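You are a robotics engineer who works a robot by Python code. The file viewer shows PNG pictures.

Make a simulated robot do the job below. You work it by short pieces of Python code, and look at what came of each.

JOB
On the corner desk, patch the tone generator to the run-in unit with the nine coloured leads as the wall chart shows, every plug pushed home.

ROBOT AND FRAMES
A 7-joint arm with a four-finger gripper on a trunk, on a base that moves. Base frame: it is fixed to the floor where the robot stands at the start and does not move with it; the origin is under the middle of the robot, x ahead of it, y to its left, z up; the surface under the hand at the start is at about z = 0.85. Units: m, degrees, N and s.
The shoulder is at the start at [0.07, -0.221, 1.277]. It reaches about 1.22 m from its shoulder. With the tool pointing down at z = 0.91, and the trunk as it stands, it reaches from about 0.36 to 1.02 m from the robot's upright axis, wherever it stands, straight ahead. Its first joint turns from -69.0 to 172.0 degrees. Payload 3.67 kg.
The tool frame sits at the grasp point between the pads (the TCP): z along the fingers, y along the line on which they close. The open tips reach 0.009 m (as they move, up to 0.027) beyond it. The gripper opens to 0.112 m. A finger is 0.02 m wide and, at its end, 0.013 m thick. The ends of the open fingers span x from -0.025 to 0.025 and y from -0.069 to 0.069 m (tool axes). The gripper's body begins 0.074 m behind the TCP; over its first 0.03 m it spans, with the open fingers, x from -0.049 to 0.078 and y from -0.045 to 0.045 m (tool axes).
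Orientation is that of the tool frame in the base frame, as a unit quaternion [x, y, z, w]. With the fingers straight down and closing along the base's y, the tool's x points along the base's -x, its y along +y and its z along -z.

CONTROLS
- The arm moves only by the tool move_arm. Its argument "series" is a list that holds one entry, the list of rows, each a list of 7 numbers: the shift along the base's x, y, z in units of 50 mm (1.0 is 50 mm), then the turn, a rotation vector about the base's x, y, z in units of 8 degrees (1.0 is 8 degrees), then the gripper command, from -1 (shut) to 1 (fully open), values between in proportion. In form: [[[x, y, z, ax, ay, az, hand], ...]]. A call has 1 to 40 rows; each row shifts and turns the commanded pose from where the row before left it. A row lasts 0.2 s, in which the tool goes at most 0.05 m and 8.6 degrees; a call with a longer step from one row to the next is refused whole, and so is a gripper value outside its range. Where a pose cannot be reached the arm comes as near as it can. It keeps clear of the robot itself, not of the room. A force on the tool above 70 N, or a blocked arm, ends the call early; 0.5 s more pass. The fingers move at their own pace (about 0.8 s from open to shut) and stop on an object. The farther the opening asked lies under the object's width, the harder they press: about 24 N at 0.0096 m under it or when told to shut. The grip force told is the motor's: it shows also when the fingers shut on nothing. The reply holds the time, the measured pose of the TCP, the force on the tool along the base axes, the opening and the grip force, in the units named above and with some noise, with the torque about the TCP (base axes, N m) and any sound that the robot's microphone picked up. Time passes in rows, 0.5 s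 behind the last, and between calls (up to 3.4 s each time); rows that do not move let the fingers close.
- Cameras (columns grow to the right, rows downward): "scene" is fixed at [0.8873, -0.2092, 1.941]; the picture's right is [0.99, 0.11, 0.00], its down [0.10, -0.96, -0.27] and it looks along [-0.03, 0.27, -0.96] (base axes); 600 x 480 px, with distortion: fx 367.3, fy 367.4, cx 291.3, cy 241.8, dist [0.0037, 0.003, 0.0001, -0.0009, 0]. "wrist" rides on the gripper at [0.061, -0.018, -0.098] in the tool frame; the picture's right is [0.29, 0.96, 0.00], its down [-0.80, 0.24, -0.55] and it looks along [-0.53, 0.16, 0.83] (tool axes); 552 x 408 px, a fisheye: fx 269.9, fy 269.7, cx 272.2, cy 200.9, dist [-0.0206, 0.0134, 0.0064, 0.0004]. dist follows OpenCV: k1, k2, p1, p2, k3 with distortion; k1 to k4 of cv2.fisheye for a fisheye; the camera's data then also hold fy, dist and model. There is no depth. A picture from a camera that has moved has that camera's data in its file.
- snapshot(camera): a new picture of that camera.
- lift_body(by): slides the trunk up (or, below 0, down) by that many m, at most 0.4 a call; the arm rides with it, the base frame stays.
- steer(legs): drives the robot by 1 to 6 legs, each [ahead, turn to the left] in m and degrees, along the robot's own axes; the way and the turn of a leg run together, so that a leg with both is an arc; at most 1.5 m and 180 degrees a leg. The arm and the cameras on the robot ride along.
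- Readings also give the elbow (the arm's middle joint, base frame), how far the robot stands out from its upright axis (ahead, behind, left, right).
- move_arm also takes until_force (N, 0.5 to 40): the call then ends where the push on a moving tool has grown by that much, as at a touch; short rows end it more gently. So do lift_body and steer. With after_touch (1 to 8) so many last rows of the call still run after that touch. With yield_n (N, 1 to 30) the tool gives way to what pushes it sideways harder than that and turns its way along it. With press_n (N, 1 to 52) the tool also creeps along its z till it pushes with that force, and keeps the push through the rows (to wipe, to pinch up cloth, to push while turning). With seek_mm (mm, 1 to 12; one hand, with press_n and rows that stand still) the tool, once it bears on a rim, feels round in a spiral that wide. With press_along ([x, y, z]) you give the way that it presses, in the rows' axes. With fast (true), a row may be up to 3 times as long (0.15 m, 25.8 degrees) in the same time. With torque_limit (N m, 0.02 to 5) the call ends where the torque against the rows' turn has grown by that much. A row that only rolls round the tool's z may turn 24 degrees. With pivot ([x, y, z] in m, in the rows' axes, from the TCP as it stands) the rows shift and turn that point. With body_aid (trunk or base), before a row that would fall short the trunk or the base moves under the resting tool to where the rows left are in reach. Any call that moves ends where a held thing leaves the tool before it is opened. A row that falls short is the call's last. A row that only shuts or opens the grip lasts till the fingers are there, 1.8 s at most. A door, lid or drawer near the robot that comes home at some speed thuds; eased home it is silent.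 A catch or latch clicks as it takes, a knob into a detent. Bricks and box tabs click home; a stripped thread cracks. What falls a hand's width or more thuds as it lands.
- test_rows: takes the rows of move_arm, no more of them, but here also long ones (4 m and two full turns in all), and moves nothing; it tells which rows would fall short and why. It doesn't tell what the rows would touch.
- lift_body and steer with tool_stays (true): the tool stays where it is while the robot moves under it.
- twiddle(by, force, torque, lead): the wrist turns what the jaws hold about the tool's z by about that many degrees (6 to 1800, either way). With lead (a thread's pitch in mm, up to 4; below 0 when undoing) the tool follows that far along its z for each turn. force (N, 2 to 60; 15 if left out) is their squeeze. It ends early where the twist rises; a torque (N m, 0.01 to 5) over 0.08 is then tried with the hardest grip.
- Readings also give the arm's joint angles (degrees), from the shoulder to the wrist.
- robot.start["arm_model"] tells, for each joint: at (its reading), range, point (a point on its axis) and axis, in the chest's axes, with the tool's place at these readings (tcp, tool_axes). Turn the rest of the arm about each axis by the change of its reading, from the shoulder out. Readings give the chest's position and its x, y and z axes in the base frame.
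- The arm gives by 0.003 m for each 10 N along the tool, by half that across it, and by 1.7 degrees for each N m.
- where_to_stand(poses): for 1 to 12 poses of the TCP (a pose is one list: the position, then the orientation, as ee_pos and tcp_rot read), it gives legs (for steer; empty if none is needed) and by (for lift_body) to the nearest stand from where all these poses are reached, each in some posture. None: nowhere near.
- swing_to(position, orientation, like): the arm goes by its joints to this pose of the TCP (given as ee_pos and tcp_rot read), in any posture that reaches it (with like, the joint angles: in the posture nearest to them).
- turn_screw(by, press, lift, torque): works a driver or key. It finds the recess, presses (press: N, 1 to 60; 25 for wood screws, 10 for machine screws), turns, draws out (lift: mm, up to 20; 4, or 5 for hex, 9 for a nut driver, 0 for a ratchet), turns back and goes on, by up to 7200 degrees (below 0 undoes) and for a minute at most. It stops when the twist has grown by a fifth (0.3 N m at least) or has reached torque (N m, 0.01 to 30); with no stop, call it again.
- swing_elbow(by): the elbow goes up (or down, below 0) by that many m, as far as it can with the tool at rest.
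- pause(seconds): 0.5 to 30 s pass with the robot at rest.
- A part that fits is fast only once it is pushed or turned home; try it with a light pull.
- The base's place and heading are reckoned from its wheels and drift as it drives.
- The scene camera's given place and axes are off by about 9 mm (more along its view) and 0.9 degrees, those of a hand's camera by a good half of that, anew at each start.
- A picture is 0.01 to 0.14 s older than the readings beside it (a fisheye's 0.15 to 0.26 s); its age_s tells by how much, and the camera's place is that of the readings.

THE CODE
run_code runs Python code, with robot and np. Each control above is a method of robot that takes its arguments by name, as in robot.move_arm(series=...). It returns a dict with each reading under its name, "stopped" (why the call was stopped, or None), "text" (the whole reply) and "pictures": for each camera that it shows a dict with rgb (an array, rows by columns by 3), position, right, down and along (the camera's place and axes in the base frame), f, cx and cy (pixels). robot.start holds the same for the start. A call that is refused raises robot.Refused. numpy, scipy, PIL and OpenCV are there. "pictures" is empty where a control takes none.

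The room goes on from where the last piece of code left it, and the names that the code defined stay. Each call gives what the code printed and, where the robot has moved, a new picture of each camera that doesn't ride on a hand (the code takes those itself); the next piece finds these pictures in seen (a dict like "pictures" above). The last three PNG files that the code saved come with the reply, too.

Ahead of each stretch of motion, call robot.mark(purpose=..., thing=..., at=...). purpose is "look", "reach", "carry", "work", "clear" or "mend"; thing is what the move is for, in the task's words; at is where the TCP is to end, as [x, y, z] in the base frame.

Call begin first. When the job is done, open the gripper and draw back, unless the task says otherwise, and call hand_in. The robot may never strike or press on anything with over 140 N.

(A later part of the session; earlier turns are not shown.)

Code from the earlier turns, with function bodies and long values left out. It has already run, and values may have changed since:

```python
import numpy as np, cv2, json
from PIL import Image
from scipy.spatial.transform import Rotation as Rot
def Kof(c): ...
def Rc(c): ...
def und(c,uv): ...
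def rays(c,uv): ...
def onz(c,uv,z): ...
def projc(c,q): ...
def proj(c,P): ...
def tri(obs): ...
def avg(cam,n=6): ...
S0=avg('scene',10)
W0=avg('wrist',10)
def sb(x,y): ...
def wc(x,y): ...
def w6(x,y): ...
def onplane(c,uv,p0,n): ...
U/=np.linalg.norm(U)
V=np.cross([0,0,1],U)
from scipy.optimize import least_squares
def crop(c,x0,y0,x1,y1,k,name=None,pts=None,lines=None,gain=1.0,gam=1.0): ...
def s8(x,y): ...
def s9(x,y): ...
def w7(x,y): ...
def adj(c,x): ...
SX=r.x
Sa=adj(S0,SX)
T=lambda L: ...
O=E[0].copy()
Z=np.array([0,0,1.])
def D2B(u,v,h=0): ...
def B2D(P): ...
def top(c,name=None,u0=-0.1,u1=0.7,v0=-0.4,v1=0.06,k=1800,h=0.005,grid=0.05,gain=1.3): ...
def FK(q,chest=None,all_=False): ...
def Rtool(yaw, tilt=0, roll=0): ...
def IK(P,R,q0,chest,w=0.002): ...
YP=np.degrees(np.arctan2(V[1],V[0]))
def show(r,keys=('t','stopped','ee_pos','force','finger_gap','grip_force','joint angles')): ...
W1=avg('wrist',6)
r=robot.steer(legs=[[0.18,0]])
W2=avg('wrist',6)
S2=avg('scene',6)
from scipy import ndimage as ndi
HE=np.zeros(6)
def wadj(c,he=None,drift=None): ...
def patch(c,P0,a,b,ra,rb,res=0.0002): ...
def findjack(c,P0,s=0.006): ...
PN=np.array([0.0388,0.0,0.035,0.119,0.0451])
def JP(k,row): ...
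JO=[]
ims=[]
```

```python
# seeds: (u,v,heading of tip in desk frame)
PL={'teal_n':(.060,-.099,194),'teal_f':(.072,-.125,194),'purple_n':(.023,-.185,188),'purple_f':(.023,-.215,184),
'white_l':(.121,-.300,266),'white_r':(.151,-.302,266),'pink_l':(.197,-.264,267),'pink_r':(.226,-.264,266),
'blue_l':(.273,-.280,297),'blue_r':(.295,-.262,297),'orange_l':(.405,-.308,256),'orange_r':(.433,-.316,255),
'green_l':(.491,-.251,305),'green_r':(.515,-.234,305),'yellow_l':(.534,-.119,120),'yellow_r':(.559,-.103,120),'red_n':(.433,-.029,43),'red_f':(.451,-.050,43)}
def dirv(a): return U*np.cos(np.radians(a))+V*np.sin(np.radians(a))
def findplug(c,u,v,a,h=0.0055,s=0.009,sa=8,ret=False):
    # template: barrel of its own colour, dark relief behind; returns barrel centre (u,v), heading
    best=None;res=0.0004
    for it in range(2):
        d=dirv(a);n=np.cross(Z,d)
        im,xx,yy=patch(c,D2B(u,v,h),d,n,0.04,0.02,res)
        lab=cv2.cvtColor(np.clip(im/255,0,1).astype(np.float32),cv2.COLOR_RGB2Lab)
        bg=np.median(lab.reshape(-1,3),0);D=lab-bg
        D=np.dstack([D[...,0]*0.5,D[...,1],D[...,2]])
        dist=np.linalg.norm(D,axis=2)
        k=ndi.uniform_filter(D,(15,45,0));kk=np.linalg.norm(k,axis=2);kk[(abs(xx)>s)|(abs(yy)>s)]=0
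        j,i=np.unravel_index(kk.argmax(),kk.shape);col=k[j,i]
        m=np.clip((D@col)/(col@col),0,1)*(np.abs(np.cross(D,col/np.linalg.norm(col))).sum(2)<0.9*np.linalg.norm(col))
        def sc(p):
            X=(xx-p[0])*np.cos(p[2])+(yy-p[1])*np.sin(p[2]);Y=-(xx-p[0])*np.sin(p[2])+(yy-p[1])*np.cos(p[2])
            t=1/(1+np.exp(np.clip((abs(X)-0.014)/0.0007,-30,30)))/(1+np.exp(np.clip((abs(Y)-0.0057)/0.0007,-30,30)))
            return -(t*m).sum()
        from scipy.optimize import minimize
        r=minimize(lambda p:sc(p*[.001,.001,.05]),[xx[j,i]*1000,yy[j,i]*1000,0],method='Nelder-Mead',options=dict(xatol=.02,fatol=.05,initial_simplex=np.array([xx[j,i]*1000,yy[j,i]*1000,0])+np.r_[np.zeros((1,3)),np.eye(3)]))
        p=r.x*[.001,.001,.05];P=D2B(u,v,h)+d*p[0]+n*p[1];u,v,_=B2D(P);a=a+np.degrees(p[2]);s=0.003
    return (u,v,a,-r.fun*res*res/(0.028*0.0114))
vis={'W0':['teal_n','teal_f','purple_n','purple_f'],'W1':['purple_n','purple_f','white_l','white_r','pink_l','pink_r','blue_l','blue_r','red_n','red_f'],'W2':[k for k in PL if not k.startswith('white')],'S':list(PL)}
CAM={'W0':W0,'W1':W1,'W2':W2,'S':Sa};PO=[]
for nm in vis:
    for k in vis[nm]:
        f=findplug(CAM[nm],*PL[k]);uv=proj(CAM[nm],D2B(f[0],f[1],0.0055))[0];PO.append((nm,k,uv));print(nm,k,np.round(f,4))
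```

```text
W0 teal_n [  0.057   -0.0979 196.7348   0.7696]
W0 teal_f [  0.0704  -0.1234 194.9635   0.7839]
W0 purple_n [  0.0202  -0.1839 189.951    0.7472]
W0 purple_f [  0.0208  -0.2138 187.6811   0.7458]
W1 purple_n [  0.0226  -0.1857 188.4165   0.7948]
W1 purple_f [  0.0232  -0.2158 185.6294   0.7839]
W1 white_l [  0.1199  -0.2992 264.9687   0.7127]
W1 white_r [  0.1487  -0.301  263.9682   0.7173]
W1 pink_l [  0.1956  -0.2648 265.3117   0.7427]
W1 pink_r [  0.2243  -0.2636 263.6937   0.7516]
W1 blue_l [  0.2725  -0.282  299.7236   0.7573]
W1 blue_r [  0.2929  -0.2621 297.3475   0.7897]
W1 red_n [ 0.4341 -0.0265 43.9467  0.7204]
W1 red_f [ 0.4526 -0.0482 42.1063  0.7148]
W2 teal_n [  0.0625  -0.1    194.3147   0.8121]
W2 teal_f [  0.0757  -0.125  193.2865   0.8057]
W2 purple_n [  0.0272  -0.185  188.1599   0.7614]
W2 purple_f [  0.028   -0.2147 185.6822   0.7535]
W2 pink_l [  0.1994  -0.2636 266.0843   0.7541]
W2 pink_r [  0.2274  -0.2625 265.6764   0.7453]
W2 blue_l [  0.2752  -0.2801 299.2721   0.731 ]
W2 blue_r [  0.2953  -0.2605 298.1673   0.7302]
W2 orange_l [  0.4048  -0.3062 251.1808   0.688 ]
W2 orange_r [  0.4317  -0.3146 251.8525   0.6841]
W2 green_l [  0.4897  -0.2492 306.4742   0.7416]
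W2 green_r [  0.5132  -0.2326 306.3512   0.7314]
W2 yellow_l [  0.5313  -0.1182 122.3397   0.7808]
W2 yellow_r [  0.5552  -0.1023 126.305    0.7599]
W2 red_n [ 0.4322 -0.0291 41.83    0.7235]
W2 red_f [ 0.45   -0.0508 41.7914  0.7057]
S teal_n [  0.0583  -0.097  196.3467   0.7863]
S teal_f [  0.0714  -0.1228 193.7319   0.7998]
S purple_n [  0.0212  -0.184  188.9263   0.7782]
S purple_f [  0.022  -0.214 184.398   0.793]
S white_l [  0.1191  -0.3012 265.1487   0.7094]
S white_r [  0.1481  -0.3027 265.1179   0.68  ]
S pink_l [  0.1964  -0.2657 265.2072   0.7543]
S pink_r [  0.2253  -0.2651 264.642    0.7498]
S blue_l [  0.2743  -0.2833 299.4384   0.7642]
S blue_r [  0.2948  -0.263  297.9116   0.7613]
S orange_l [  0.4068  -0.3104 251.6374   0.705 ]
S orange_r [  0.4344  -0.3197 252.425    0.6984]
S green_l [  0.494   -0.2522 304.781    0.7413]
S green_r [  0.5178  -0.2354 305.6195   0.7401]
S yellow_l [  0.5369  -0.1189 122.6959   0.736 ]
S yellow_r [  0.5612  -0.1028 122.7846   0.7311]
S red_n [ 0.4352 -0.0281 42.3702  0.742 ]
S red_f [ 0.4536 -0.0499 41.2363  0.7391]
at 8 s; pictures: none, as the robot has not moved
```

```python
VIEWS={'W0':(W0,True),'W1':(W1,True),'W2':(W2,False)}   # raw camera, before-drive flag
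JOB=[(nm,k,row,uv) for c,nm,k,row,uv in JO]
for i,a in enumerate([(178,476),(272,533),(372,590),(470,650),(570,712),(670,773),(770,836),(873,898),(976,962)]): JOB.append(('S',i+1,0,np.array(s8(*a))))
O0,U0,V0=O.copy(),U.copy(),V.copy()
PL0={k:D2B(*PL[k][:2])[:2] for k in PL}
def bundle(extra=None,verbose=True,sp=0.0006,sr=0.0015):
    names=list(VIEWS);pl=sorted({k for _,k,_ in PO})
    n0=6+3+6+7
    def unpack(x):
        he=x[:6];dr=x[6:9];sx=x[9:15];pn=x[15:22]
        cams={nm:wadj(VIEWS[nm][0],he+x[n0+6*i:n0+6*i+6],dr if VIEWS[nm][1] else None) for i,nm in enumerate(names)};cams['S']=adj(S0,sx)
        pp=x[n0+6*len(names):].reshape(-1,2)
        return he,dr,sx,pn,cams,dict(zip(pl,pp))
    def jk(pn,k,row): return np.array([pn[0]+np.cos(pn[2])*pn[5]*(k-5),pn[1]+np.sin(pn[2])*pn[5]*(k-5),pn[3+row]])
    def f(x):
        he,dr,sx,pn,cams,pp=unpack(x);r=[]
        for nm in cams:
            L=[(jk(pn,k,row),uv,0.6 if nm in('S','W0') else 0.25) for n_,k,row,uv in JOB if n_==nm]+[(np.r_[pp[k],pn[6]],uv,0.2 if nm=='S' else 0.35) for n_,k,uv in PO if n_==nm]
            if L: r.append(((proj(cams[nm],np.array([l[0] for l in L]))-np.array([l[1] for l in L]))/np.array([l[2] for l in L])[:,None]).ravel())
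        r+=[he[:3]/0.003,he[3:]/0.006,dr/[0.004,0.004,0.005],sx[:3]/0.007,sx[3:]/0.01,[(pn[5]-0.045)/0.001],(x[n0:n0+6*len(names)].reshape(-1,6)/np.r_[[sp]*3,[sr]*3]).ravel()]
        if extra: r.append(extra(he,pn,jk))
        return np.concatenate(r)
    c=O0+U0*0.219
    x0=np.r_[np.zeros(9),SX,c[0],c[1],np.radians(-27),0.885,0.969,0.045,0.855,np.zeros(6*len(names)),np.ravel([PL0[k] for k in pl])]
    s=least_squares(f,x0,x_scale=0.001,loss='soft_l1',f_scale=2);he,dr,sx,pn,cams,pp=unpack(s.x)
    sd=np.sqrt(np.diag(np.linalg.inv(s.jac.T@s.jac)))
    if verbose: print('rms',np.sqrt(np.mean(s.fun**2)),'\nhe',he,sd[:6],'\ndrift',dr,'\nsx',sx,'\npanel',pn,np.degrees(pn[2]),sd[15:22],'\n',s.x[n0:n0+6*len(names)].reshape(-1,6))
    return he,dr,sx,pn,cams,pp
BA=bundle()
```

```text
rms 0.4257084038775809 
he [ 0.0008 -0.0016 -0.0024  0.0107  0.0015  0.0022] [0.0026 0.003  0.0029 0.0026 0.0024 0.0035] 
drift [ 0.0007 -0.0004  0.0017] 
sx [ 0.01    0.0007 -0.0058  0.0066 -0.0019  0.0012] 
panel [ 0.9298  0.1919 -0.4738  0.8817  0.9667  0.0451  0.8489] -27.145267775979868 [0.0028 0.0026 0.0043 0.0038 0.0036 0.0002 0.0038] 
 [[ 0.0001 -0.0001  0.0002  0.0004  0.0002 -0.    ]
 [-0.0002 -0.0002  0.0003  0.0018  0.0007  0.0004]
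 [ 0.0001  0.0003 -0.0006 -0.0016 -0.0008 -0.0002]]
at 8 s; pictures: none, as the robot has not moved
```

```python
a=crop(W2,125,105,175,225,10,gain=1.8,gam=.8);b=crop(W2,335,170,435,290,10,gain=1.8,gam=.8)
Image.fromarray(np.hstack([a,b])).save('a.png')
def toolcam(c,st):
    Rt=Rot.from_quat(st['tcp_rot']).as_matrix();return Rt.T@(c['position']-st['ee_pos']),Rt.T@Rc(c)
for c,st in((W0,robot.start),(W1,W1['st']),(W2,W2['st'])): print(*toolcam(c,st))
```

```text
[ 0.0604 -0.0174 -0.0977] [[ 0.2893 -0.7965 -0.5308]
 [ 0.9573  0.2404  0.1612]
 [-0.0008 -0.5547  0.8321]]
[ 0.0606 -0.0187 -0.0976] [[ 0.2885 -0.7963 -0.5318]
 [ 0.9575  0.2387  0.1618]
 [-0.0019 -0.5558  0.8312]]
[ 0.0594 -0.017  -0.0968] [[ 0.289  -0.7976 -0.5294]
 [ 0.9574  0.2402  0.1608]
 [-0.001  -0.5533  0.833 ]]
at 8 s; pictures: a.png
```

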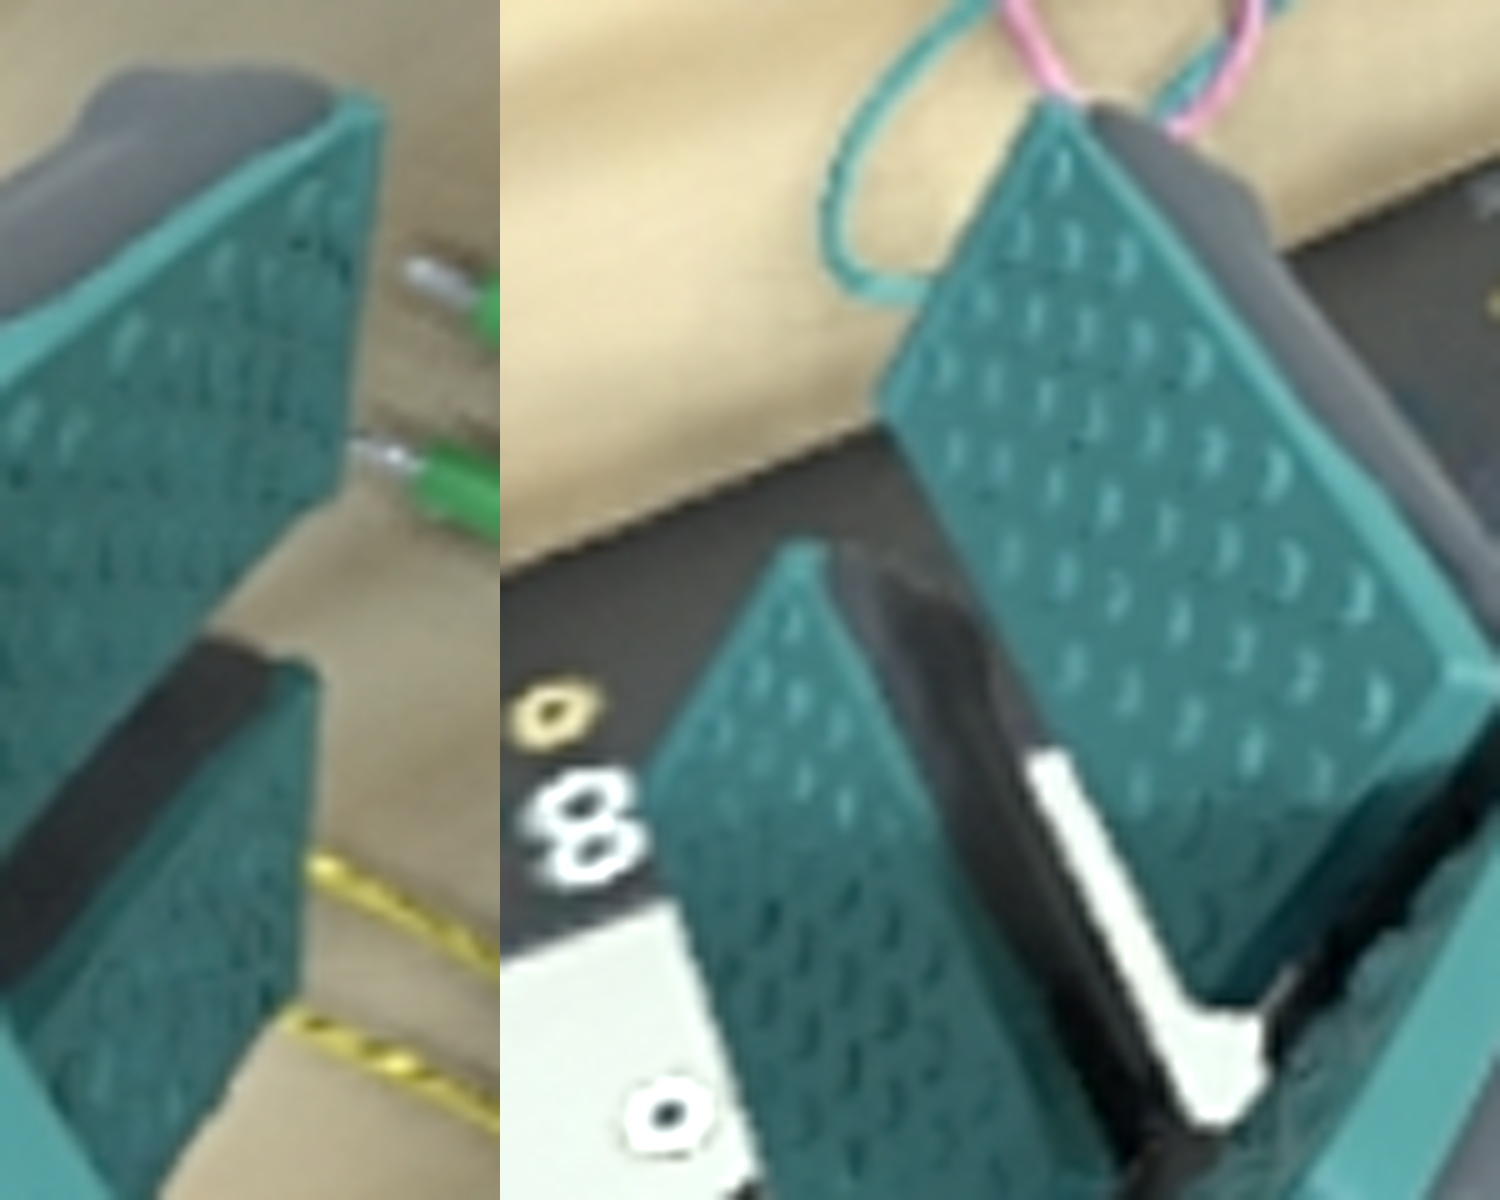

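```python
TCp=np.array([0.0607,-0.0178,-0.0977]);TCR=Rot.from_matrix(np.mean([toolcam(c,st)[1] for c,st in((W0,robot.start),(W1,W1['st']),(W2,W2['st']))],0)).as_matrix()
TC=dict(W0);TC['position']=TCp;TC['right'],TC['down'],TC['along']=TCR.T
px=np.array([(125+(x+.5)/10-.5,105+(y+.5)/10-.5) for x,y in[(385,108),(345,490),(322,680),(300,995)]]+[(335+(x-500+.5)/10-.5,170+(y+.5)/10-.5) for x,y in[(1050,100),(875,402),(790,550),(640,782)]])
for he in(np.zeros(6),BA[0]):
    c=wadj(TC,he);print(np.r_[onplane(c,px[:4],np.array([0,-.056,0]),np.array([0,1.,0])),onplane(c,px[4:],np.array([0,.056,0]),np.array([0,1.,0]))]*1000)
def padres(he,a=0.025,b=0.005,y=0.056,z=0.009):
    P=np.array([[x,s*y,z] for s in(-1,1) for x in(a,b,-b,-a)]);return (proj(wadj(TC,he),P)-px).ravel()
s=least_squares(lambda x:np.r_[padres(x[:6],*x[6:])/0.5,(x[3:6]-BA[0][3:])/0.003,x[:3]/0.004,(x[6:]-[.025,.005,.056,.009])/[.001,.001,.0005,.001]],np.r_[np.zeros(6),.025,.005,.056,.009],x_scale=.001)
print(s.x,s.fun.round(1))
```

```text
[[ 19.1959 -56.      14.2919]
 [ -0.7123 -56.      15.1346]
 [-10.9397 -56.      14.1466]
 [-30.3819 -56.      13.5961]
 [ 19.5748  56.      12.5353]
 [  0.0059  56.      12.9301]
 [-10.1983  56.      12.6925]
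 [-28.7538  56.      13.267 ]]
[[ 23.3771 -56.      13.2772]
 [  3.5718 -56.      14.2725]
 [ -6.6115 -56.      13.3709]
 [-25.9389 -56.      12.9775]
 [ 23.4404  56.      12.1026]
 [  3.8303  56.      12.7435]
 [ -6.4042  56.      12.633 ]
 [-25.0119  56.      13.4419]]
[ 0.0007 -0.0007 -0.0057  0.0095  0.0031  0.0015  0.0244  0.0052  0.0559  0.0093] [ 0.3  0.7 -1.   0.3  0.1 -0.1  0.6 -1.1 -0.8 -0.6  0.8 -0.9  0.3 -0.6 -0.   2.5 -0.4  0.5 -0.2  0.2 -0.2 -1.4 -0.6  0.2 -0.3  0.3]
at 8 s; pictures: none, as the robot has not moved
```

```python
L=[robot.snapshot(camera='wrist')['pictures']['wrist'] for i in range(5)]
print(np.array([l['position'] for l in L]),np.array([l['along'] for l in L]),np.abs(L[0]['rgb'].astype(int)-L[1]['rgb']).mean())
def extra(he,pn,jk): return np.r_[padres(he,0.0247,0.005,0.056,0.0105)/1.0]
def setBA(BA):
    global HE,SX,O,U,V,YP,PN,HD,Sa
    HE,dr,SX,pn,cams,pp=BA
    U=np.array([np.cos(pn[2]),np.sin(pn[2]),0]);V=np.cross(Z,U);YP=np.degrees(pn[2])+90
    HD=pn[6]-0.0055
    O=np.array([pn[0],pn[1],HD])-U*0.22
    PN=np.array([0.22-4*pn[5],0,pn[3]-HD,pn[4]-HD,pn[5]]);Sa=adj(S0,SX);print('O',O,'PN',PN,'YP',YP)
BA=bundle(extra);setBA(BA)
for k in BA[5]:
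    u,v,_=B2D(np.r_[BA[5][k],0]);PL[k]=(u,v,findplug(Sa,u,v,PL[k][2])[2]);print(k,np.round(PL[k],4))
def RD(a,tilt=0,roll=0): return Rtool(a+YP-90,tilt,roll)
def angles(R,near=90):
    M=R@np.diag([-1,1,-1.]);z,x,y=Rot.from_matrix(M).as_euler('ZXY',degrees=True);a=z-YP+90
    return a+360*round((near-a)/360),-y,x
LAST=r
def state(r,near):
    return np.r_[r['ee_pos'],angles(Rot.from_quat(r['tcp_rot']).as_matrix(),near)]
CUR=np.r_[state(r,47),0.112];print(CUR)
def rows_for(wps,vmax=0.04,wmax=7.5,blend=0.12,ease=2,start=None):
    # waypoints: [x,y,z,heading,tilt,roll,gap]
    W=np.array([CUR if start is None else start]+[np.array(w,float) for w in wps]);d=np.diff(W,axis=0)
    T=np.maximum(np.maximum(np.linalg.norm(d[:,:3],axis=1)/vmax,np.linalg.norm(d[:,3:6],axis=1)/wmax),np.maximum(abs(d[:,6])/0.028,1e-3))
    t=np.r_[0,np.cumsum(T)];N=600;s=np.linspace(0,t[-1],N);Q=np.stack([np.interp(s,t,W[:,i]) for i in range(7)],1)
    if len(W)>2 and blend:
        sg=min(blend*t[-1],0.6*T.min()+0.2,1.2)/t[-1]*N;pad=min(int(4*sg)+1,N-1)
        Qp=np.r_[2*Q[0]-Q[pad:0:-1],Q,2*Q[-1]-Q[-2:-pad-2:-1]];Q=ndi.gaussian_filter1d(Qp,sg,axis=0,mode='nearest')[pad:pad+N];Q[0]=W[0];Q[-1]=W[-1]
    n=max(1,int(np.ceil(t[-1]+ease)));k=np.arange(n)+.5;w=np.minimum(1,np.minimum(k,n-k)/max(ease,1e-6)) if ease else np.ones(n);f=np.r_[0,np.cumsum(w)/w.sum()]
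    S=np.stack([np.interp(f*t[-1],s,Q[:,i]) for i in range(7)],1);rows=[]
    for a,b in zip(S[:-1],S[1:]):
        rv=Rot.from_matrix(RD(*b[3:6])@RD(*a[3:6]).T).as_rotvec(degrees=True)
        rows.append([float(x) for x in np.r_[(b[:3]-a[:3])/0.05,rv/8,np.clip(b[6]/0.056-1,-1,1)]])
    return rows,S
def go(wps,hold=0,pr=True,**kw):
    global CUR,LAST
    rk={k:kw.pop(k) for k in('vmax','wmax','blend','ease') if k in kw}
    rows,S=rows_for(wps,**rk);rows+=[[0,0,0,0,0,0,rows[-1][6]]]*hold
    for i in range(0,len(rows),40):
        r=robot.move_arm(series=[rows[i:i+40]],**kw)
        if r['stopped']:break
    LAST=r;m=state(r,S[-1][3]);CUR=S[-1].copy();err=np.r_[(m[:3]-CUR[:3])@np.c_[U,V,Z]*1000,m[3:]-CUR[3:6]]
    if pr: print('t',r['t'],'stop',r['stopped'],'uvh',B2D(m[:3]),'err',err.round(1),'F',(np.array(r['force'])@np.c_[U,V,Z]).round(1),'T',(np.array(r['ft_torque'])@np.c_[U,V,Z]).round(2),'gap',r['finger_gap'],r['grip_force'],'q',np.round(r['joint angles']).astype(int),{k:r[k] for k in r if k not in robot.start})
    if r['stopped']: CUR[:6]=m
    return r
def wp(u,v,h,a,tilt=0,roll=0,gap=None): return np.r_[D2B(u,v,h),a,tilt,roll,CUR[6] if gap is None else gap]
ZT=0.026;RB=0.0055
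def grasp_pose(u,v,a,ov=0.0105,tilt=4,roll=0,up=0.0,gap=0.017):
    # barrel centre (u,v); lowest finger corner 'up' above the desk
    R=RD(a,tilt,roll);low=min((R@[x,y,ZT])[2] for x in(-.025,.025) for y in(-.012,.012))
    h=up-low;xb=-(0.025-ov+0.014)
    zb=(RB-h-R[2,0]*xb)/R[2,2];P=D2B(u,v,RB)-R@[xb,0,zb]
    return np.r_[P,a,tilt,roll,gap]
g=grasp_pose(*PL['red_f'],up=0.035,gap=0.032);rows,S=rows_for([g]);print(len(rows),B2D(g[:3]),robot.test_rows(series=[rows])['text'])
```

```text
[[ 0.8932 -0.1274  1.1966]
 [ 0.8932 -0.1274  1.1966]
 [ 0.8932 -0.1274  1.1966]
 [ 0.8932 -0.1274  1.1966]
 [ 0.8932 -0.1274  1.1966]] [[ 0.4378  0.336  -0.834 ]
 [ 0.4378  0.336  -0.834 ]
 [ 0.4378  0.336  -0.834 ]
 [ 0.4378  0.336  -0.834 ]
 [ 0.4378  0.336  -0.834 ]] 1.558740646016861
rms 0.44210683655903127 
he [ 0.0009 -0.0013 -0.0051  0.0106  0.0018  0.0017] [0.0004 0.0004 0.0005 0.0025 0.0021 0.0023] 
drift [ 0.0006 -0.0006  0.0017] 
sx [ 0.0093  0.     -0.0029  0.0066 -0.0018  0.0018] 
panel [ 0.9287  0.1915 -0.4732  0.8839  0.969   0.0451  0.8511] -27.111042764649515 [0.0011 0.0014 0.0032 0.0016 0.0013 0.0002 0.0015] 
 [[ 0.0001 -0.0002  0.0001  0.0005  0.     -0.    ]
 [-0.0001 -0.0002  0.0004  0.0018  0.0008  0.0005]
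 [ 0.0001  0.0003 -0.0006 -0.0016 -0.0008 -0.0001]]
O [0.7329 0.2918 0.8456] PN [0.0396 0.     0.0383 0.1234 0.0451] YP 62.88895723535049
blue_l [  0.2775  -0.2823 299.8497]
blue_r [  0.2981  -0.2621 298.3742]
green_l [  0.4969  -0.25   305.1648]
green_r [  0.5206  -0.2331 306.0332]
orange_l [  0.4104  -0.3085 252.0546]
orange_r [  0.438   -0.3174 252.8795]
pink_l [  0.1994  -0.2653 265.5959]
pink_r [  0.2284  -0.2642 265.0374]
purple_f [  0.0234  -0.2152 184.7672]
purple_n [  0.0226  -0.1848 189.2633]
red_f [ 0.4555 -0.0483 41.5717]
red_n [ 0.437  -0.0265 42.6824]
teal_f [  0.0729  -0.1233 193.9527]
teal_n [  0.0593  -0.0976 196.5542]
white_l [  0.1221  -0.3008 265.4893]
white_r [  0.1515  -0.3024 265.4677]
yellow_l [  0.5386  -0.1167 123.1141]
yellow_r [  0.5627  -0.1005 123.1456]
[ 0.9427 -0.0907  1.0997 47.2593 -0.1855  0.2656  0.112 ]
9 [ 0.4311 -0.0699  0.0627] every row is in reach
at 8 s; pictures: scene
```

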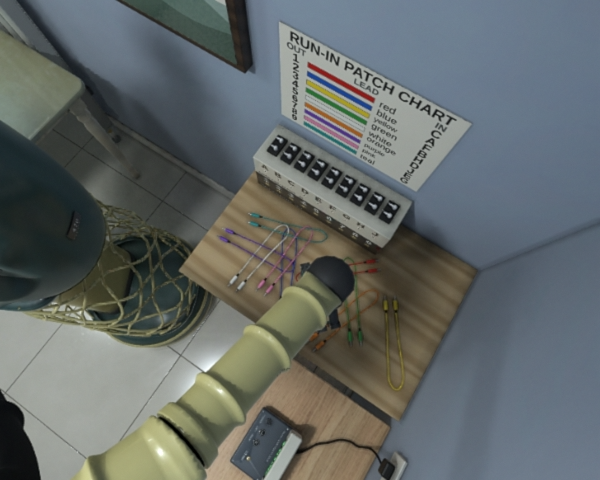

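```python
robot.mark(purpose='reach',thing='red lead',at=grasp_pose(*PL['red_f'])[:3].tolist())
r=go([g],vmax=0.035)
W3=avg('wrist',5);W3['st']=r;print(toolcam(W3,r)[0])
crop(W3,0,0,552,408,2,'a.png',gain=1.3)
top(wadj(W3),'b.png',0.36,0.52,-0.14,0.02,6000,RB,0.01)
for k in('red_f','red_n'):print(findplug(wadj(W3),*PL[k]),PL[k])
```

```text
t 10.9 stop None uvh [ 0.4306 -0.0697  0.0627] err [-0.5  0.2  0.  -0.2  0.  -0. ] F [0.5 1.3 0.5] T [-0.02  0.01 -0.03] gap 0.0317 0.1 q [102   7  47  69 -62 -55  35] {"joints allow a turn about the tool's z of": [180.0, -210.0]}
[ 0.062  -0.0179 -0.0969]
(np.float64(0.4554760092379067), np.float64(-0.04655409422699527), np.float64(40.78328103741166), np.float64(0.7424837472437456)) (np.float64(0.4554627627637774), np.float64(-0.04829566865230184), np.float64(41.57165872541013))
(np.float64(0.42108243690125335), np.float64(-0.05888209695650031), np.float64(46.26536822649493), np.float64(0.9676284333624205)) (np.float64(0.4370431889112452), np.float64(-0.026477979061843727), np.float64(42.68236759157539))
at 11 s; pictures: scene, a.png, b.png
```

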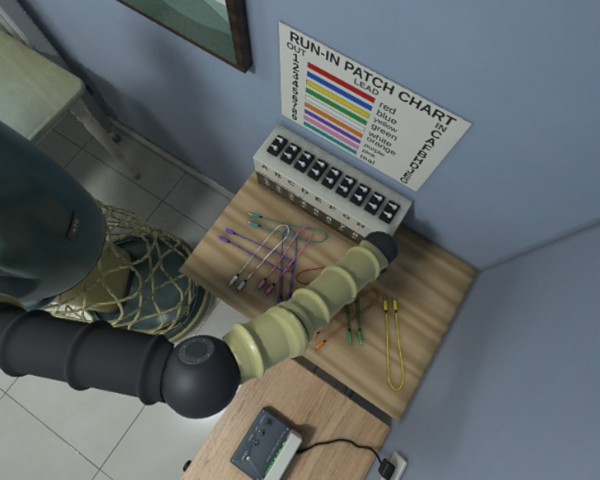

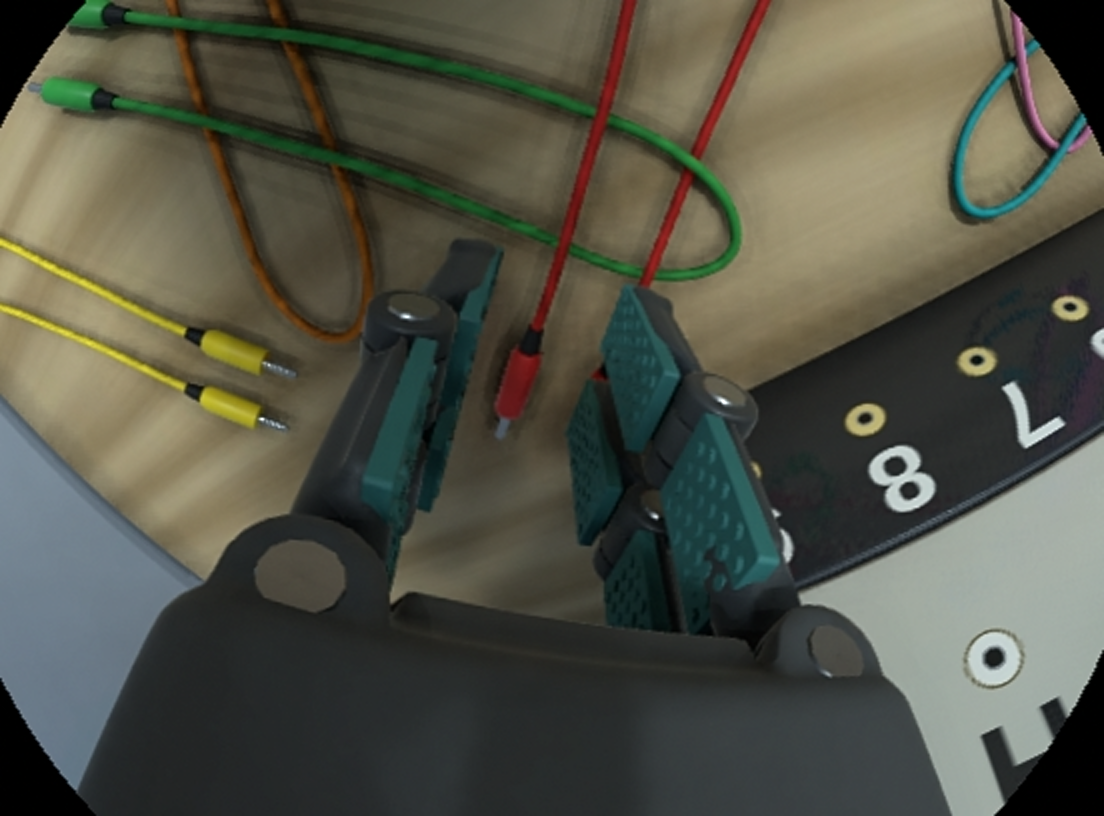

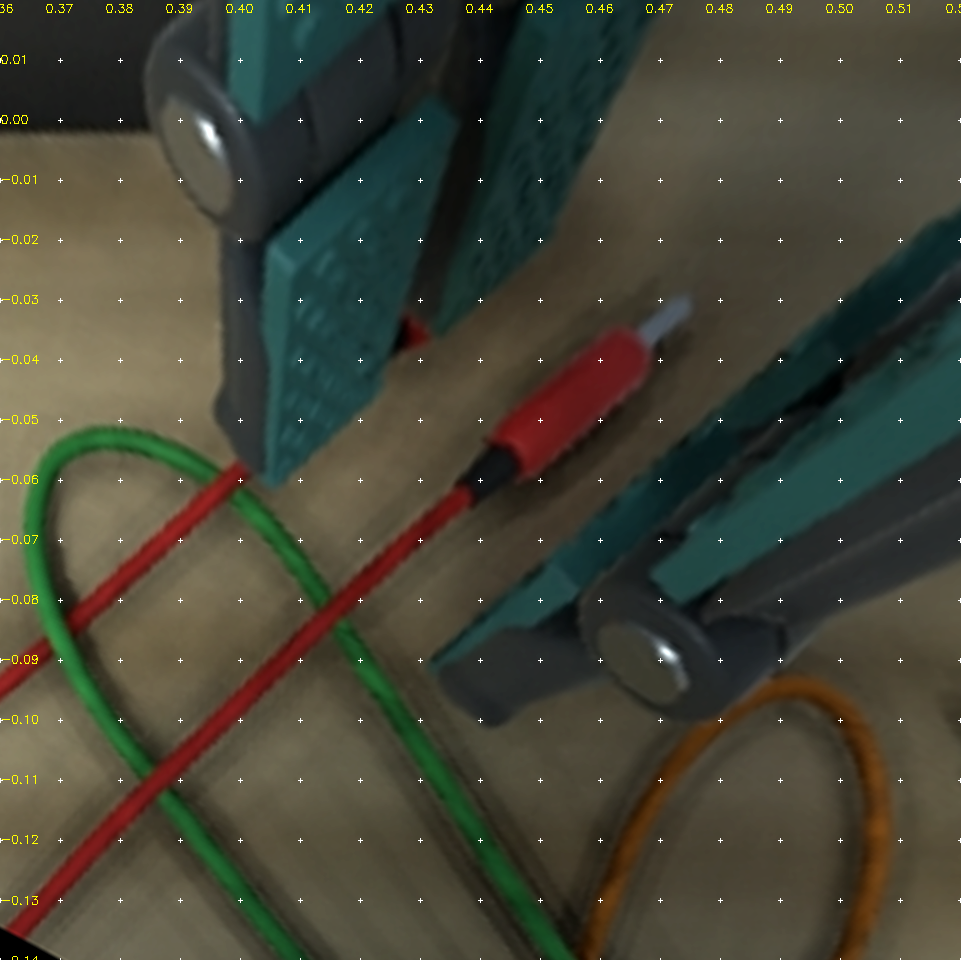

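```python
def addview(nm,c,jacks=(),plugs=(),s=0.005):
    VIEWS[nm]=(c,False);ca=wadj(c)
    for k,row in jacks:
        uv,sc,P,im=findjack(ca,JP(k,row),s);print(nm,k,row,round(sc,2),((B2D(P)-B2D(JP(k,row)))*1000).round(1))
        if sc>0.6: JOB.append((nm,k,row,uv))
    for k in plugs:
        f=findplug(ca,*PL[k]);print(k,np.round(np.array(f[:3])-PL[k],4),round(f[3],2));PO.append((nm,k,proj(ca,D2B(f[0],f[1],0.0055))[0]))
addview('W3',W3,[(6,0),(7,0),(8,0),(8,1)],['red_f','yellow_l','yellow_r','green_r'])
BA=bundle(extra);setBA(BA)
a=crop(W3,215,110,335,290,7,'a.png',gain=1.6,gam=.8)
a=crop(W3,85,150,155,225,12,gain=1.3);b=crop(W3,470,295,545,370,12);Image.fromarray(np.hstack([a,b])).save('b.png')
f=findplug(wadj(W3),*PL['red_f']);print(f);d=dirv(f[2])
im,_,_=patch(wadj(W3),D2B(f[0],f[1],0.005),d,-np.cross(Z,d),0.05,0.015,0.0001);im=np.clip(im*1.8,0,255).astype(np.uint8)
for i in range(0,1001,50):cv2.line(im,(i,0),(i,30 if i%100==0 else 15),(255,255,255),1)
for i in range(0,301,50):cv2.line(im,(0,i),(20,i),(255,255,255),1)
Image.fromarray(im).save('c.png')
```

```text
W3 6 0 0.67 [-2.3  0.   2.7]
W3 7 0 0.67 [-2.1 -0.   2.7]
W3 8 0 0.65 [-2.1  0.   2.5]
W3 8 1 0.79 [-2.1  0.   2.9]
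red_f [ 0.      0.0017 -0.7884] 0.74
yellow_l [ 0.0012 -0.0006  1.7344] 0.82
yellow_r [ 0.0013 -0.0004  2.8706] 0.86
green_r [ 0.0016 -0.0035  0.3799] 0.73
rms 0.49133808420386116 
he [ 0.0005 -0.0016 -0.005   0.0083  0.0043  0.0017] [0.0004 0.0003 0.0005 0.0018 0.0019 0.0021] 
drift [ 0.0013 -0.0015  0.0018] 
sx [ 0.0088 -0.0013 -0.0074  0.0091 -0.0019  0.003 ] 
panel [ 0.9275  0.1902 -0.4728  0.8874  0.9717  0.0448  0.8543] -27.088625984061622 [0.0008 0.0009 0.0029 0.001  0.0008 0.0001 0.001 ] 
 [[-0.0004 -0.0001 -0.      0.0005 -0.0013 -0.0002]
 [ 0.0003  0.0001  0.0003  0.0012  0.0016  0.0005]
 [ 0.0005  0.0004 -0.0012 -0.0015 -0.0006 -0.0001]
 [-0.0004 -0.0003  0.0007  0.0002  0.0006  0.0001]]
O [0.7317 0.2904 0.8488] PN [0.0407 0.     0.0386 0.1229 0.0448] YP 62.91137401593838
(np.float64(0.4545093179323473), np.float64(-0.04654688599276349), np.float64(40.838705303059825), np.float64(0.724776828686019))
at 11 s; pictures: a.png, b.png, c.png
```

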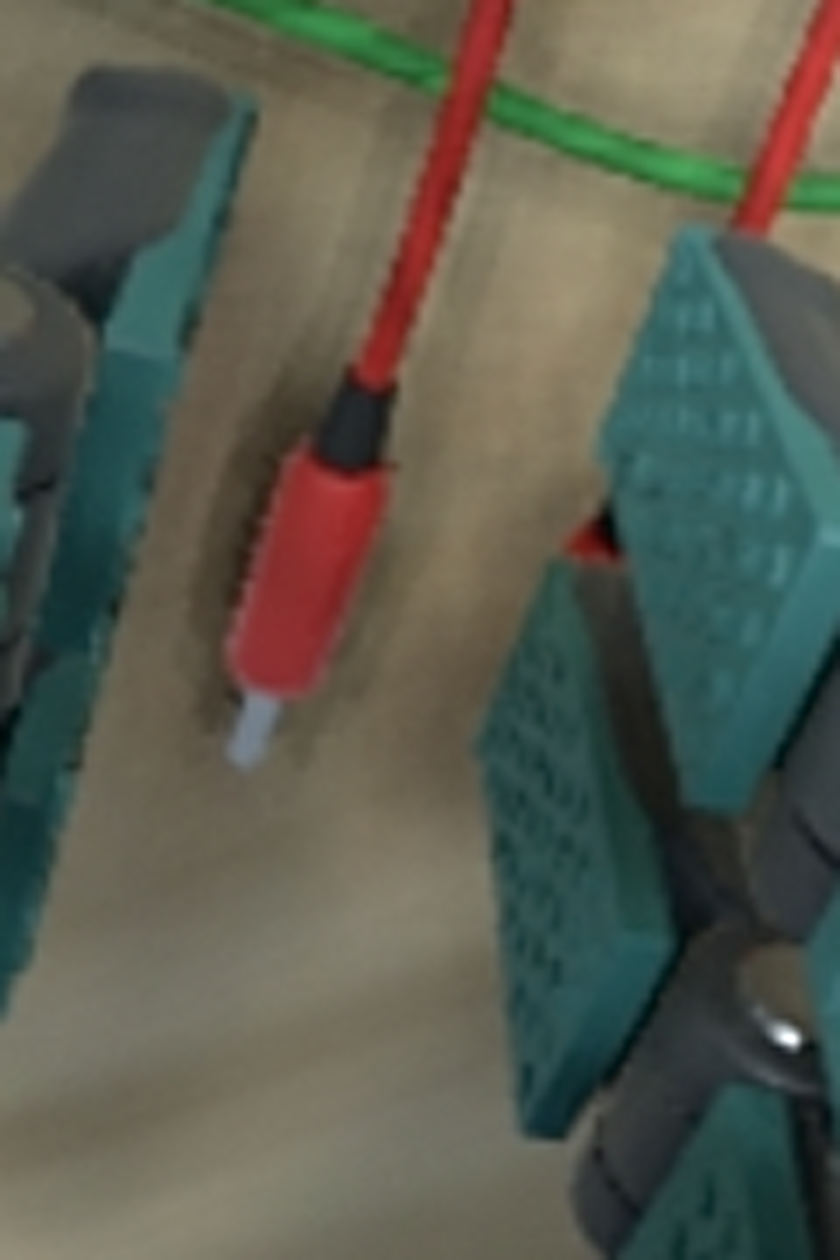

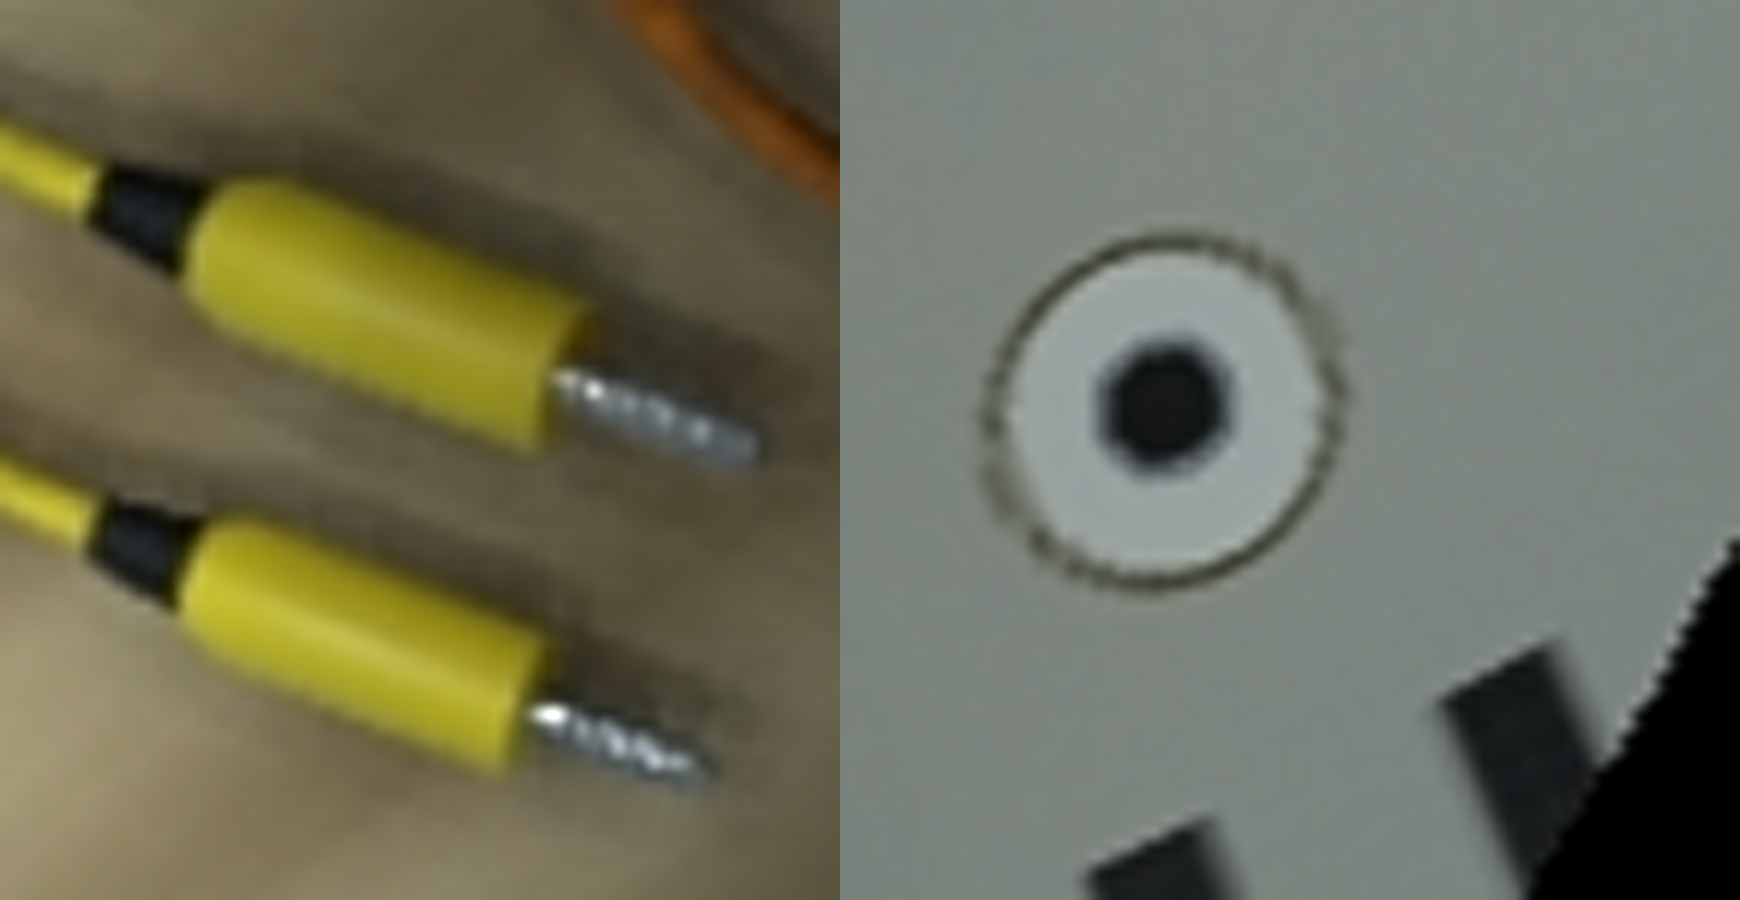

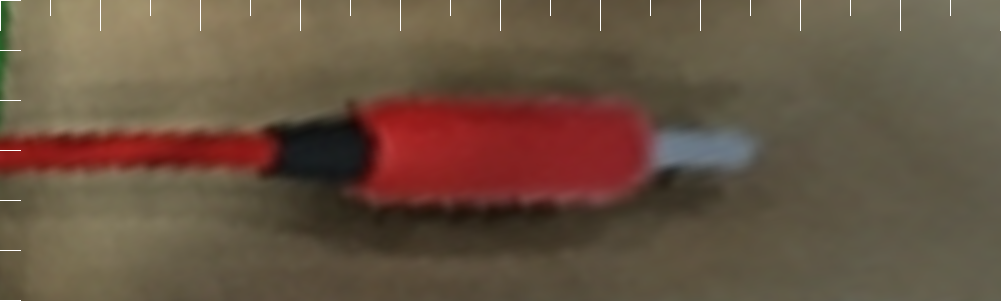

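```python
c=wadj(TC)
q7=lambda L:np.array([(215+(x+.5)/7-.5,110+(y+.5)/7-.5) for x,y in L])
Y=np.array([0,1.,0]);X=np.array([1.,0,0])
print(onplane(c,q7([(680,232),(597,445),(553,565),(475,742),(830,540),(625,938)]),Y*0.01585,Y)*1000)
print(onplane(c,q7([(257,103),(180,358),(680,232),(830,540)]),X*0.0247,X)*1000)
# pivots (knuckle discs), open and now
print(onplane(c,[wc(300,577),wc(835,652)],X*0.030,X)*1000)
print(onplane(c,[wc(152,298),wc(905,492),wc(411,307),wc(722,392)],X*0.027,X)*1000)
print(onplane(c,px[[0,4]],X*0.0247,X)*1000)
```

```text
[[ 23.9544  15.85    28.256 ]
 [  5.5232  15.85    28.0746]
 [ -5.1098  15.85    27.0199]
 [-24.8355  15.85    29.0907]
 [ 26.5383  15.85   -20.996 ]
 [ -2.3157  15.85   -19.6718]]
[[ 24.7    -16.3198  27.5107]
 [ 24.7    -17.312  -16.5682]
 [ 24.7     15.2231  25.8945]
 [ 24.7     17.5002 -17.1483]]
[[ 30.     -27.0597 -77.9058]
 [ 30.      22.5366 -77.8585]]
[[ 27.     -67.504  -38.9263]
 [ 27.      63.7309 -40.4618]
 [ 27.     -29.0159 -22.393 ]
 [ 27.      26.442  -22.7445]]
[[ 24.7    -56.0011  10.2154]
 [ 24.7     55.6423   9.536 ]]
at 11 s; pictures: none, as the robot has not moved
```

```python
ZT=0.0267;RB=0.005
def gp(B,a,ov=0.0085,tilt=4,roll=0,up=0.0,gap=0.016,fwd=0):
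    # B: (u,v) of the barrel's rear end
    R=RD(a,tilt,roll);low=min((R@[x,y,ZT])[2] for x in(-.025,.025) for y in(-.010,.010))
    h=-low;xb=-0.025+ov;zb=(RB-h-R[2,0]*xb)/R[2,2]
    return np.r_[D2B(B[0],B[1],RB+up)-R@[xb,0,zb]+dirv(a)*fwd,a,tilt,roll,gap]
def rearof(f,off=0.015): return np.array(f[:2])-off*np.array([np.cos(np.radians(f[2])),np.sin(np.radians(f[2]))])
B=rearof(f);a=40.5;print(B,B2D(gp(B,a)[:3]))
r=go([gp(B,a,up=0.014,fwd=0.008),gp(B,a,up=0.005,fwd=0.008)],vmax=0.012)
r=go([gp(B,a,up=-0.004,fwd=0.008)],vmax=0.0015,ease=0,until_force=3)
print(r['text'])
W4=avg('wrist',4);crop(W4,150,80,400,330,4,'a.png',gain=1.5)
```

```text
[ 0.4432 -0.0564] [ 0.4293 -0.0682  0.0284]
t 12.7 stop None uvh [ 0.4352 -0.0615  0.0332] err [-0.3  1.5 -0.2  0.  -0.2  0.1] F [-0.2  0.1 -0.3] T [-0.    0.01  0.02] gap 0.0156 0.0 q [100   6  47  66 -62 -55  35] {"joints allow a turn about the tool's z of": [180.0, -210.0]}
t 14.4 stop stopped in row 5: the force on the tool changed by as much as was asked; the commanded pose now lies on the row's line, as far along as the tool got uvh [ 0.4345 -0.062   0.0299] err [-0.9  0.9  5.5  0.  -0.2  0.1] F [-0.   0.2  1.6] T [-0.05  0.01  0.  ] gap 0.0156 0.0 q [100   6  46  66 -62 -54  35] {"joints allow a turn about the tool's z of": [180.0, -210.0], 'stopped in row 5': "the force on the tool changed by as much as was asked; the commanded pose now lies on the row's line, as far along as the tool got"}
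t: 14.4
ee_pos: [1.0903, 0.0373, 0.8787]
tcp_rot: [-0.117, 0.993, 0.005, 0.033]
force: [0.1, 0.2, 1.6]
ft_torque: [-0.04, 0.03, 0.0]
finger_gap: 0.0156
grip_force: 0.0
joint angles: [100.1, 5.9, 46.5, 65.7, -61.8, -54.5, 34.7]
elbow: [0.768, -0.25, 1.3401]
joints allow a turn about the tool's z of: [180.0, -210.0]
trunk travel left (down, up): [-0.722, 0.118]
robot x, y, heading: [0.1803, 0.0023, -0.1]
stands out: [0.961, 0.28, 0.3, 0.345]
chest position: [0.1822, -0.0013, 1.2732]
chest axes: [[1.0, 0.0013, -0.0002], [-0.0013, 1.0, 0.0002], [0.0002, -0.0002, 1.0]]
stopped in row 5: the force on the tool changed by as much as was asked; the commanded pose now lies on the row's line, as far along as the tool got
at 15 s; pictures: scene, a.png
```

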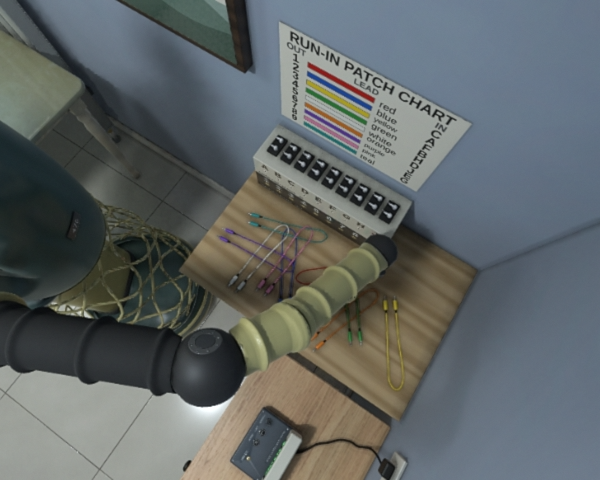

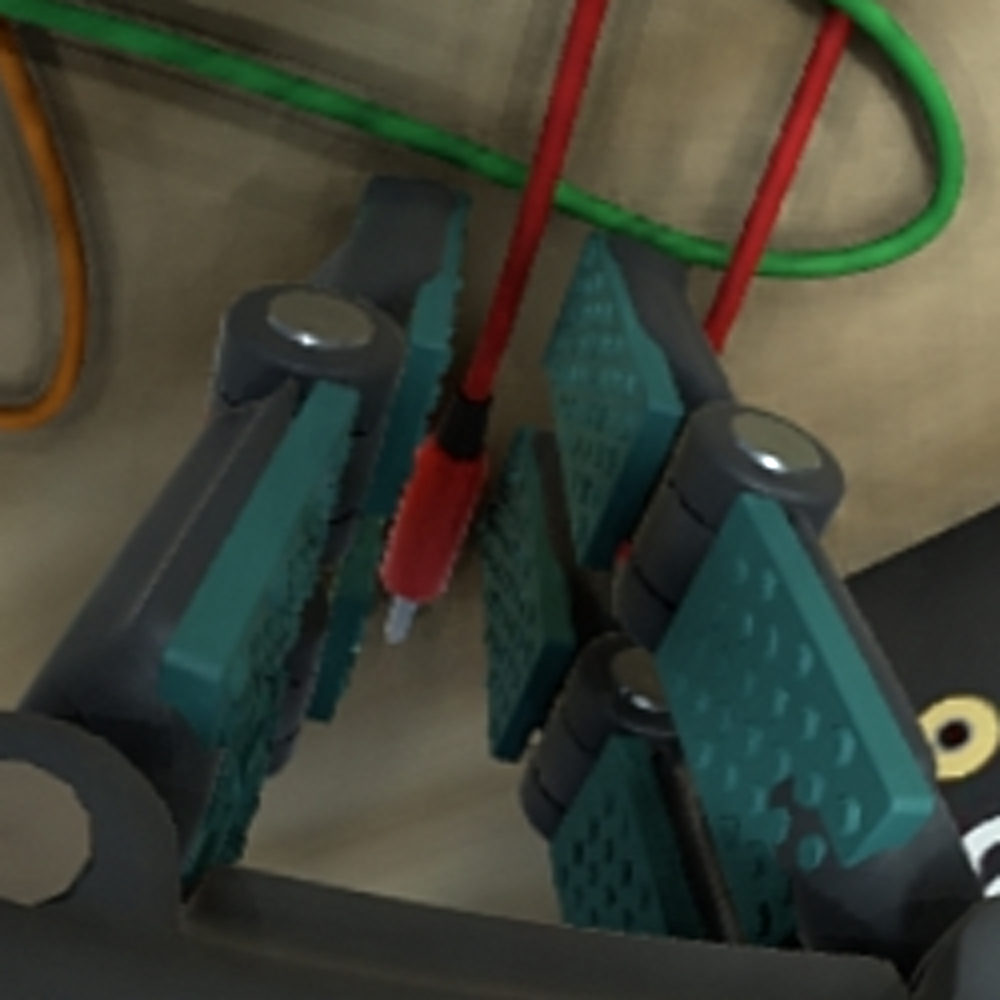

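```python
def extra(he,pn,jk): return np.r_[padres(he,0.0247,0.005,0.056,0.0100)/1.0,(pn[6]-0.855)/0.0004]
def setBA(BA):
    global HE,SX,O,U,V,YP,PN,HD,Sa
    HE,dr,SX,pn,cams,pp=BA
    U=np.array([np.cos(pn[2]),np.sin(pn[2]),0]);V=np.cross(Z,U);YP=np.degrees(pn[2])+90
    HD=0.850
    O=np.array([pn[0],pn[1],HD])-U*0.22
    PN=np.array([0.22-4*pn[5],0,pn[3]-HD,pn[4]-HD,pn[5]]);Sa=adj(S0,SX);print('O',O,'PN',PN,'YP',YP)
addview('W4',W4,[(9,0)],[])
BA=bundle(extra);setBA(BA)
def inhand(c,tilt=4,name=None,dz=0,gain=1.8):
    # picture of the plug's plane in the tool frame; x ticks every 5 mm from the front finger's front edge
    cc=dict(wadj(TC));cc['rgb']=c['rgb'];t=np.radians(tilt)
    d=np.array([-np.cos(t),0,np.sin(t)]);P0=np.array([-0.025,0,ZT-RB/np.cos(t)+0.05*np.tan(t)+dz])
    im,_,_=patch(cc,P0,d,np.array([0,-1.,0]),0.05,0.015,0.0001);im=(255*np.clip(im*gain/255,0,1)**0.9).astype(np.uint8)
    for i in range(0,1001,50):
        cv2.line(im,(i,0),(i,30 if i%100==0 else 15),(255,255,255),1)
        if i%100==0: cv2.putText(im,str((i-500)//10),(i+2,42),0,0.45,(255,255,0),1)
    for i in range(0,1001,25):cv2.circle(im,(i,150),1,(255,255,0),-1)
    if name:Image.fromarray(im).save(name)
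    return im
inhand(W4,name='a.png')
print(toolcam(W4,r)[0])
```

```text
W4 9 0 0.7 [-1.9 -0.  -0.7]
rms 0.5076120749455267 
he [ 0.0005 -0.0012 -0.0055  0.0086  0.0044  0.001 ] [0.0003 0.0003 0.0004 0.0017 0.0019 0.0021] 
drift [ 0.0009 -0.0019  0.0022] 
sx [ 0.0091 -0.0012 -0.0075  0.0091 -0.0013  0.0041] 
panel [ 0.9267  0.1901 -0.4719  0.8879  0.9722  0.0448  0.8549] -27.039041486175993 [0.0007 0.0008 0.0029 0.0006 0.0005 0.0001 0.0004] 
 [[-0.0004 -0.0002 -0.      0.0006 -0.0015 -0.0002]
 [ 0.0003  0.0001  0.0003  0.0012  0.0017  0.0005]
 [ 0.0009  0.0002 -0.0013 -0.0012 -0.0002 -0.0004]
 [ 0.0001 -0.0007  0.0004  0.0002  0.0009 -0.0002]
 [-0.0008  0.0007  0.0002 -0.0005 -0.0006  0.0004]]
O [0.7307 0.2901 0.85  ] PN [0.0409 0.     0.0379 0.1222 0.0448] YP 62.96095851382401
[ 0.0617 -0.0188 -0.0971]
at 15 s; pictures: a.png
```

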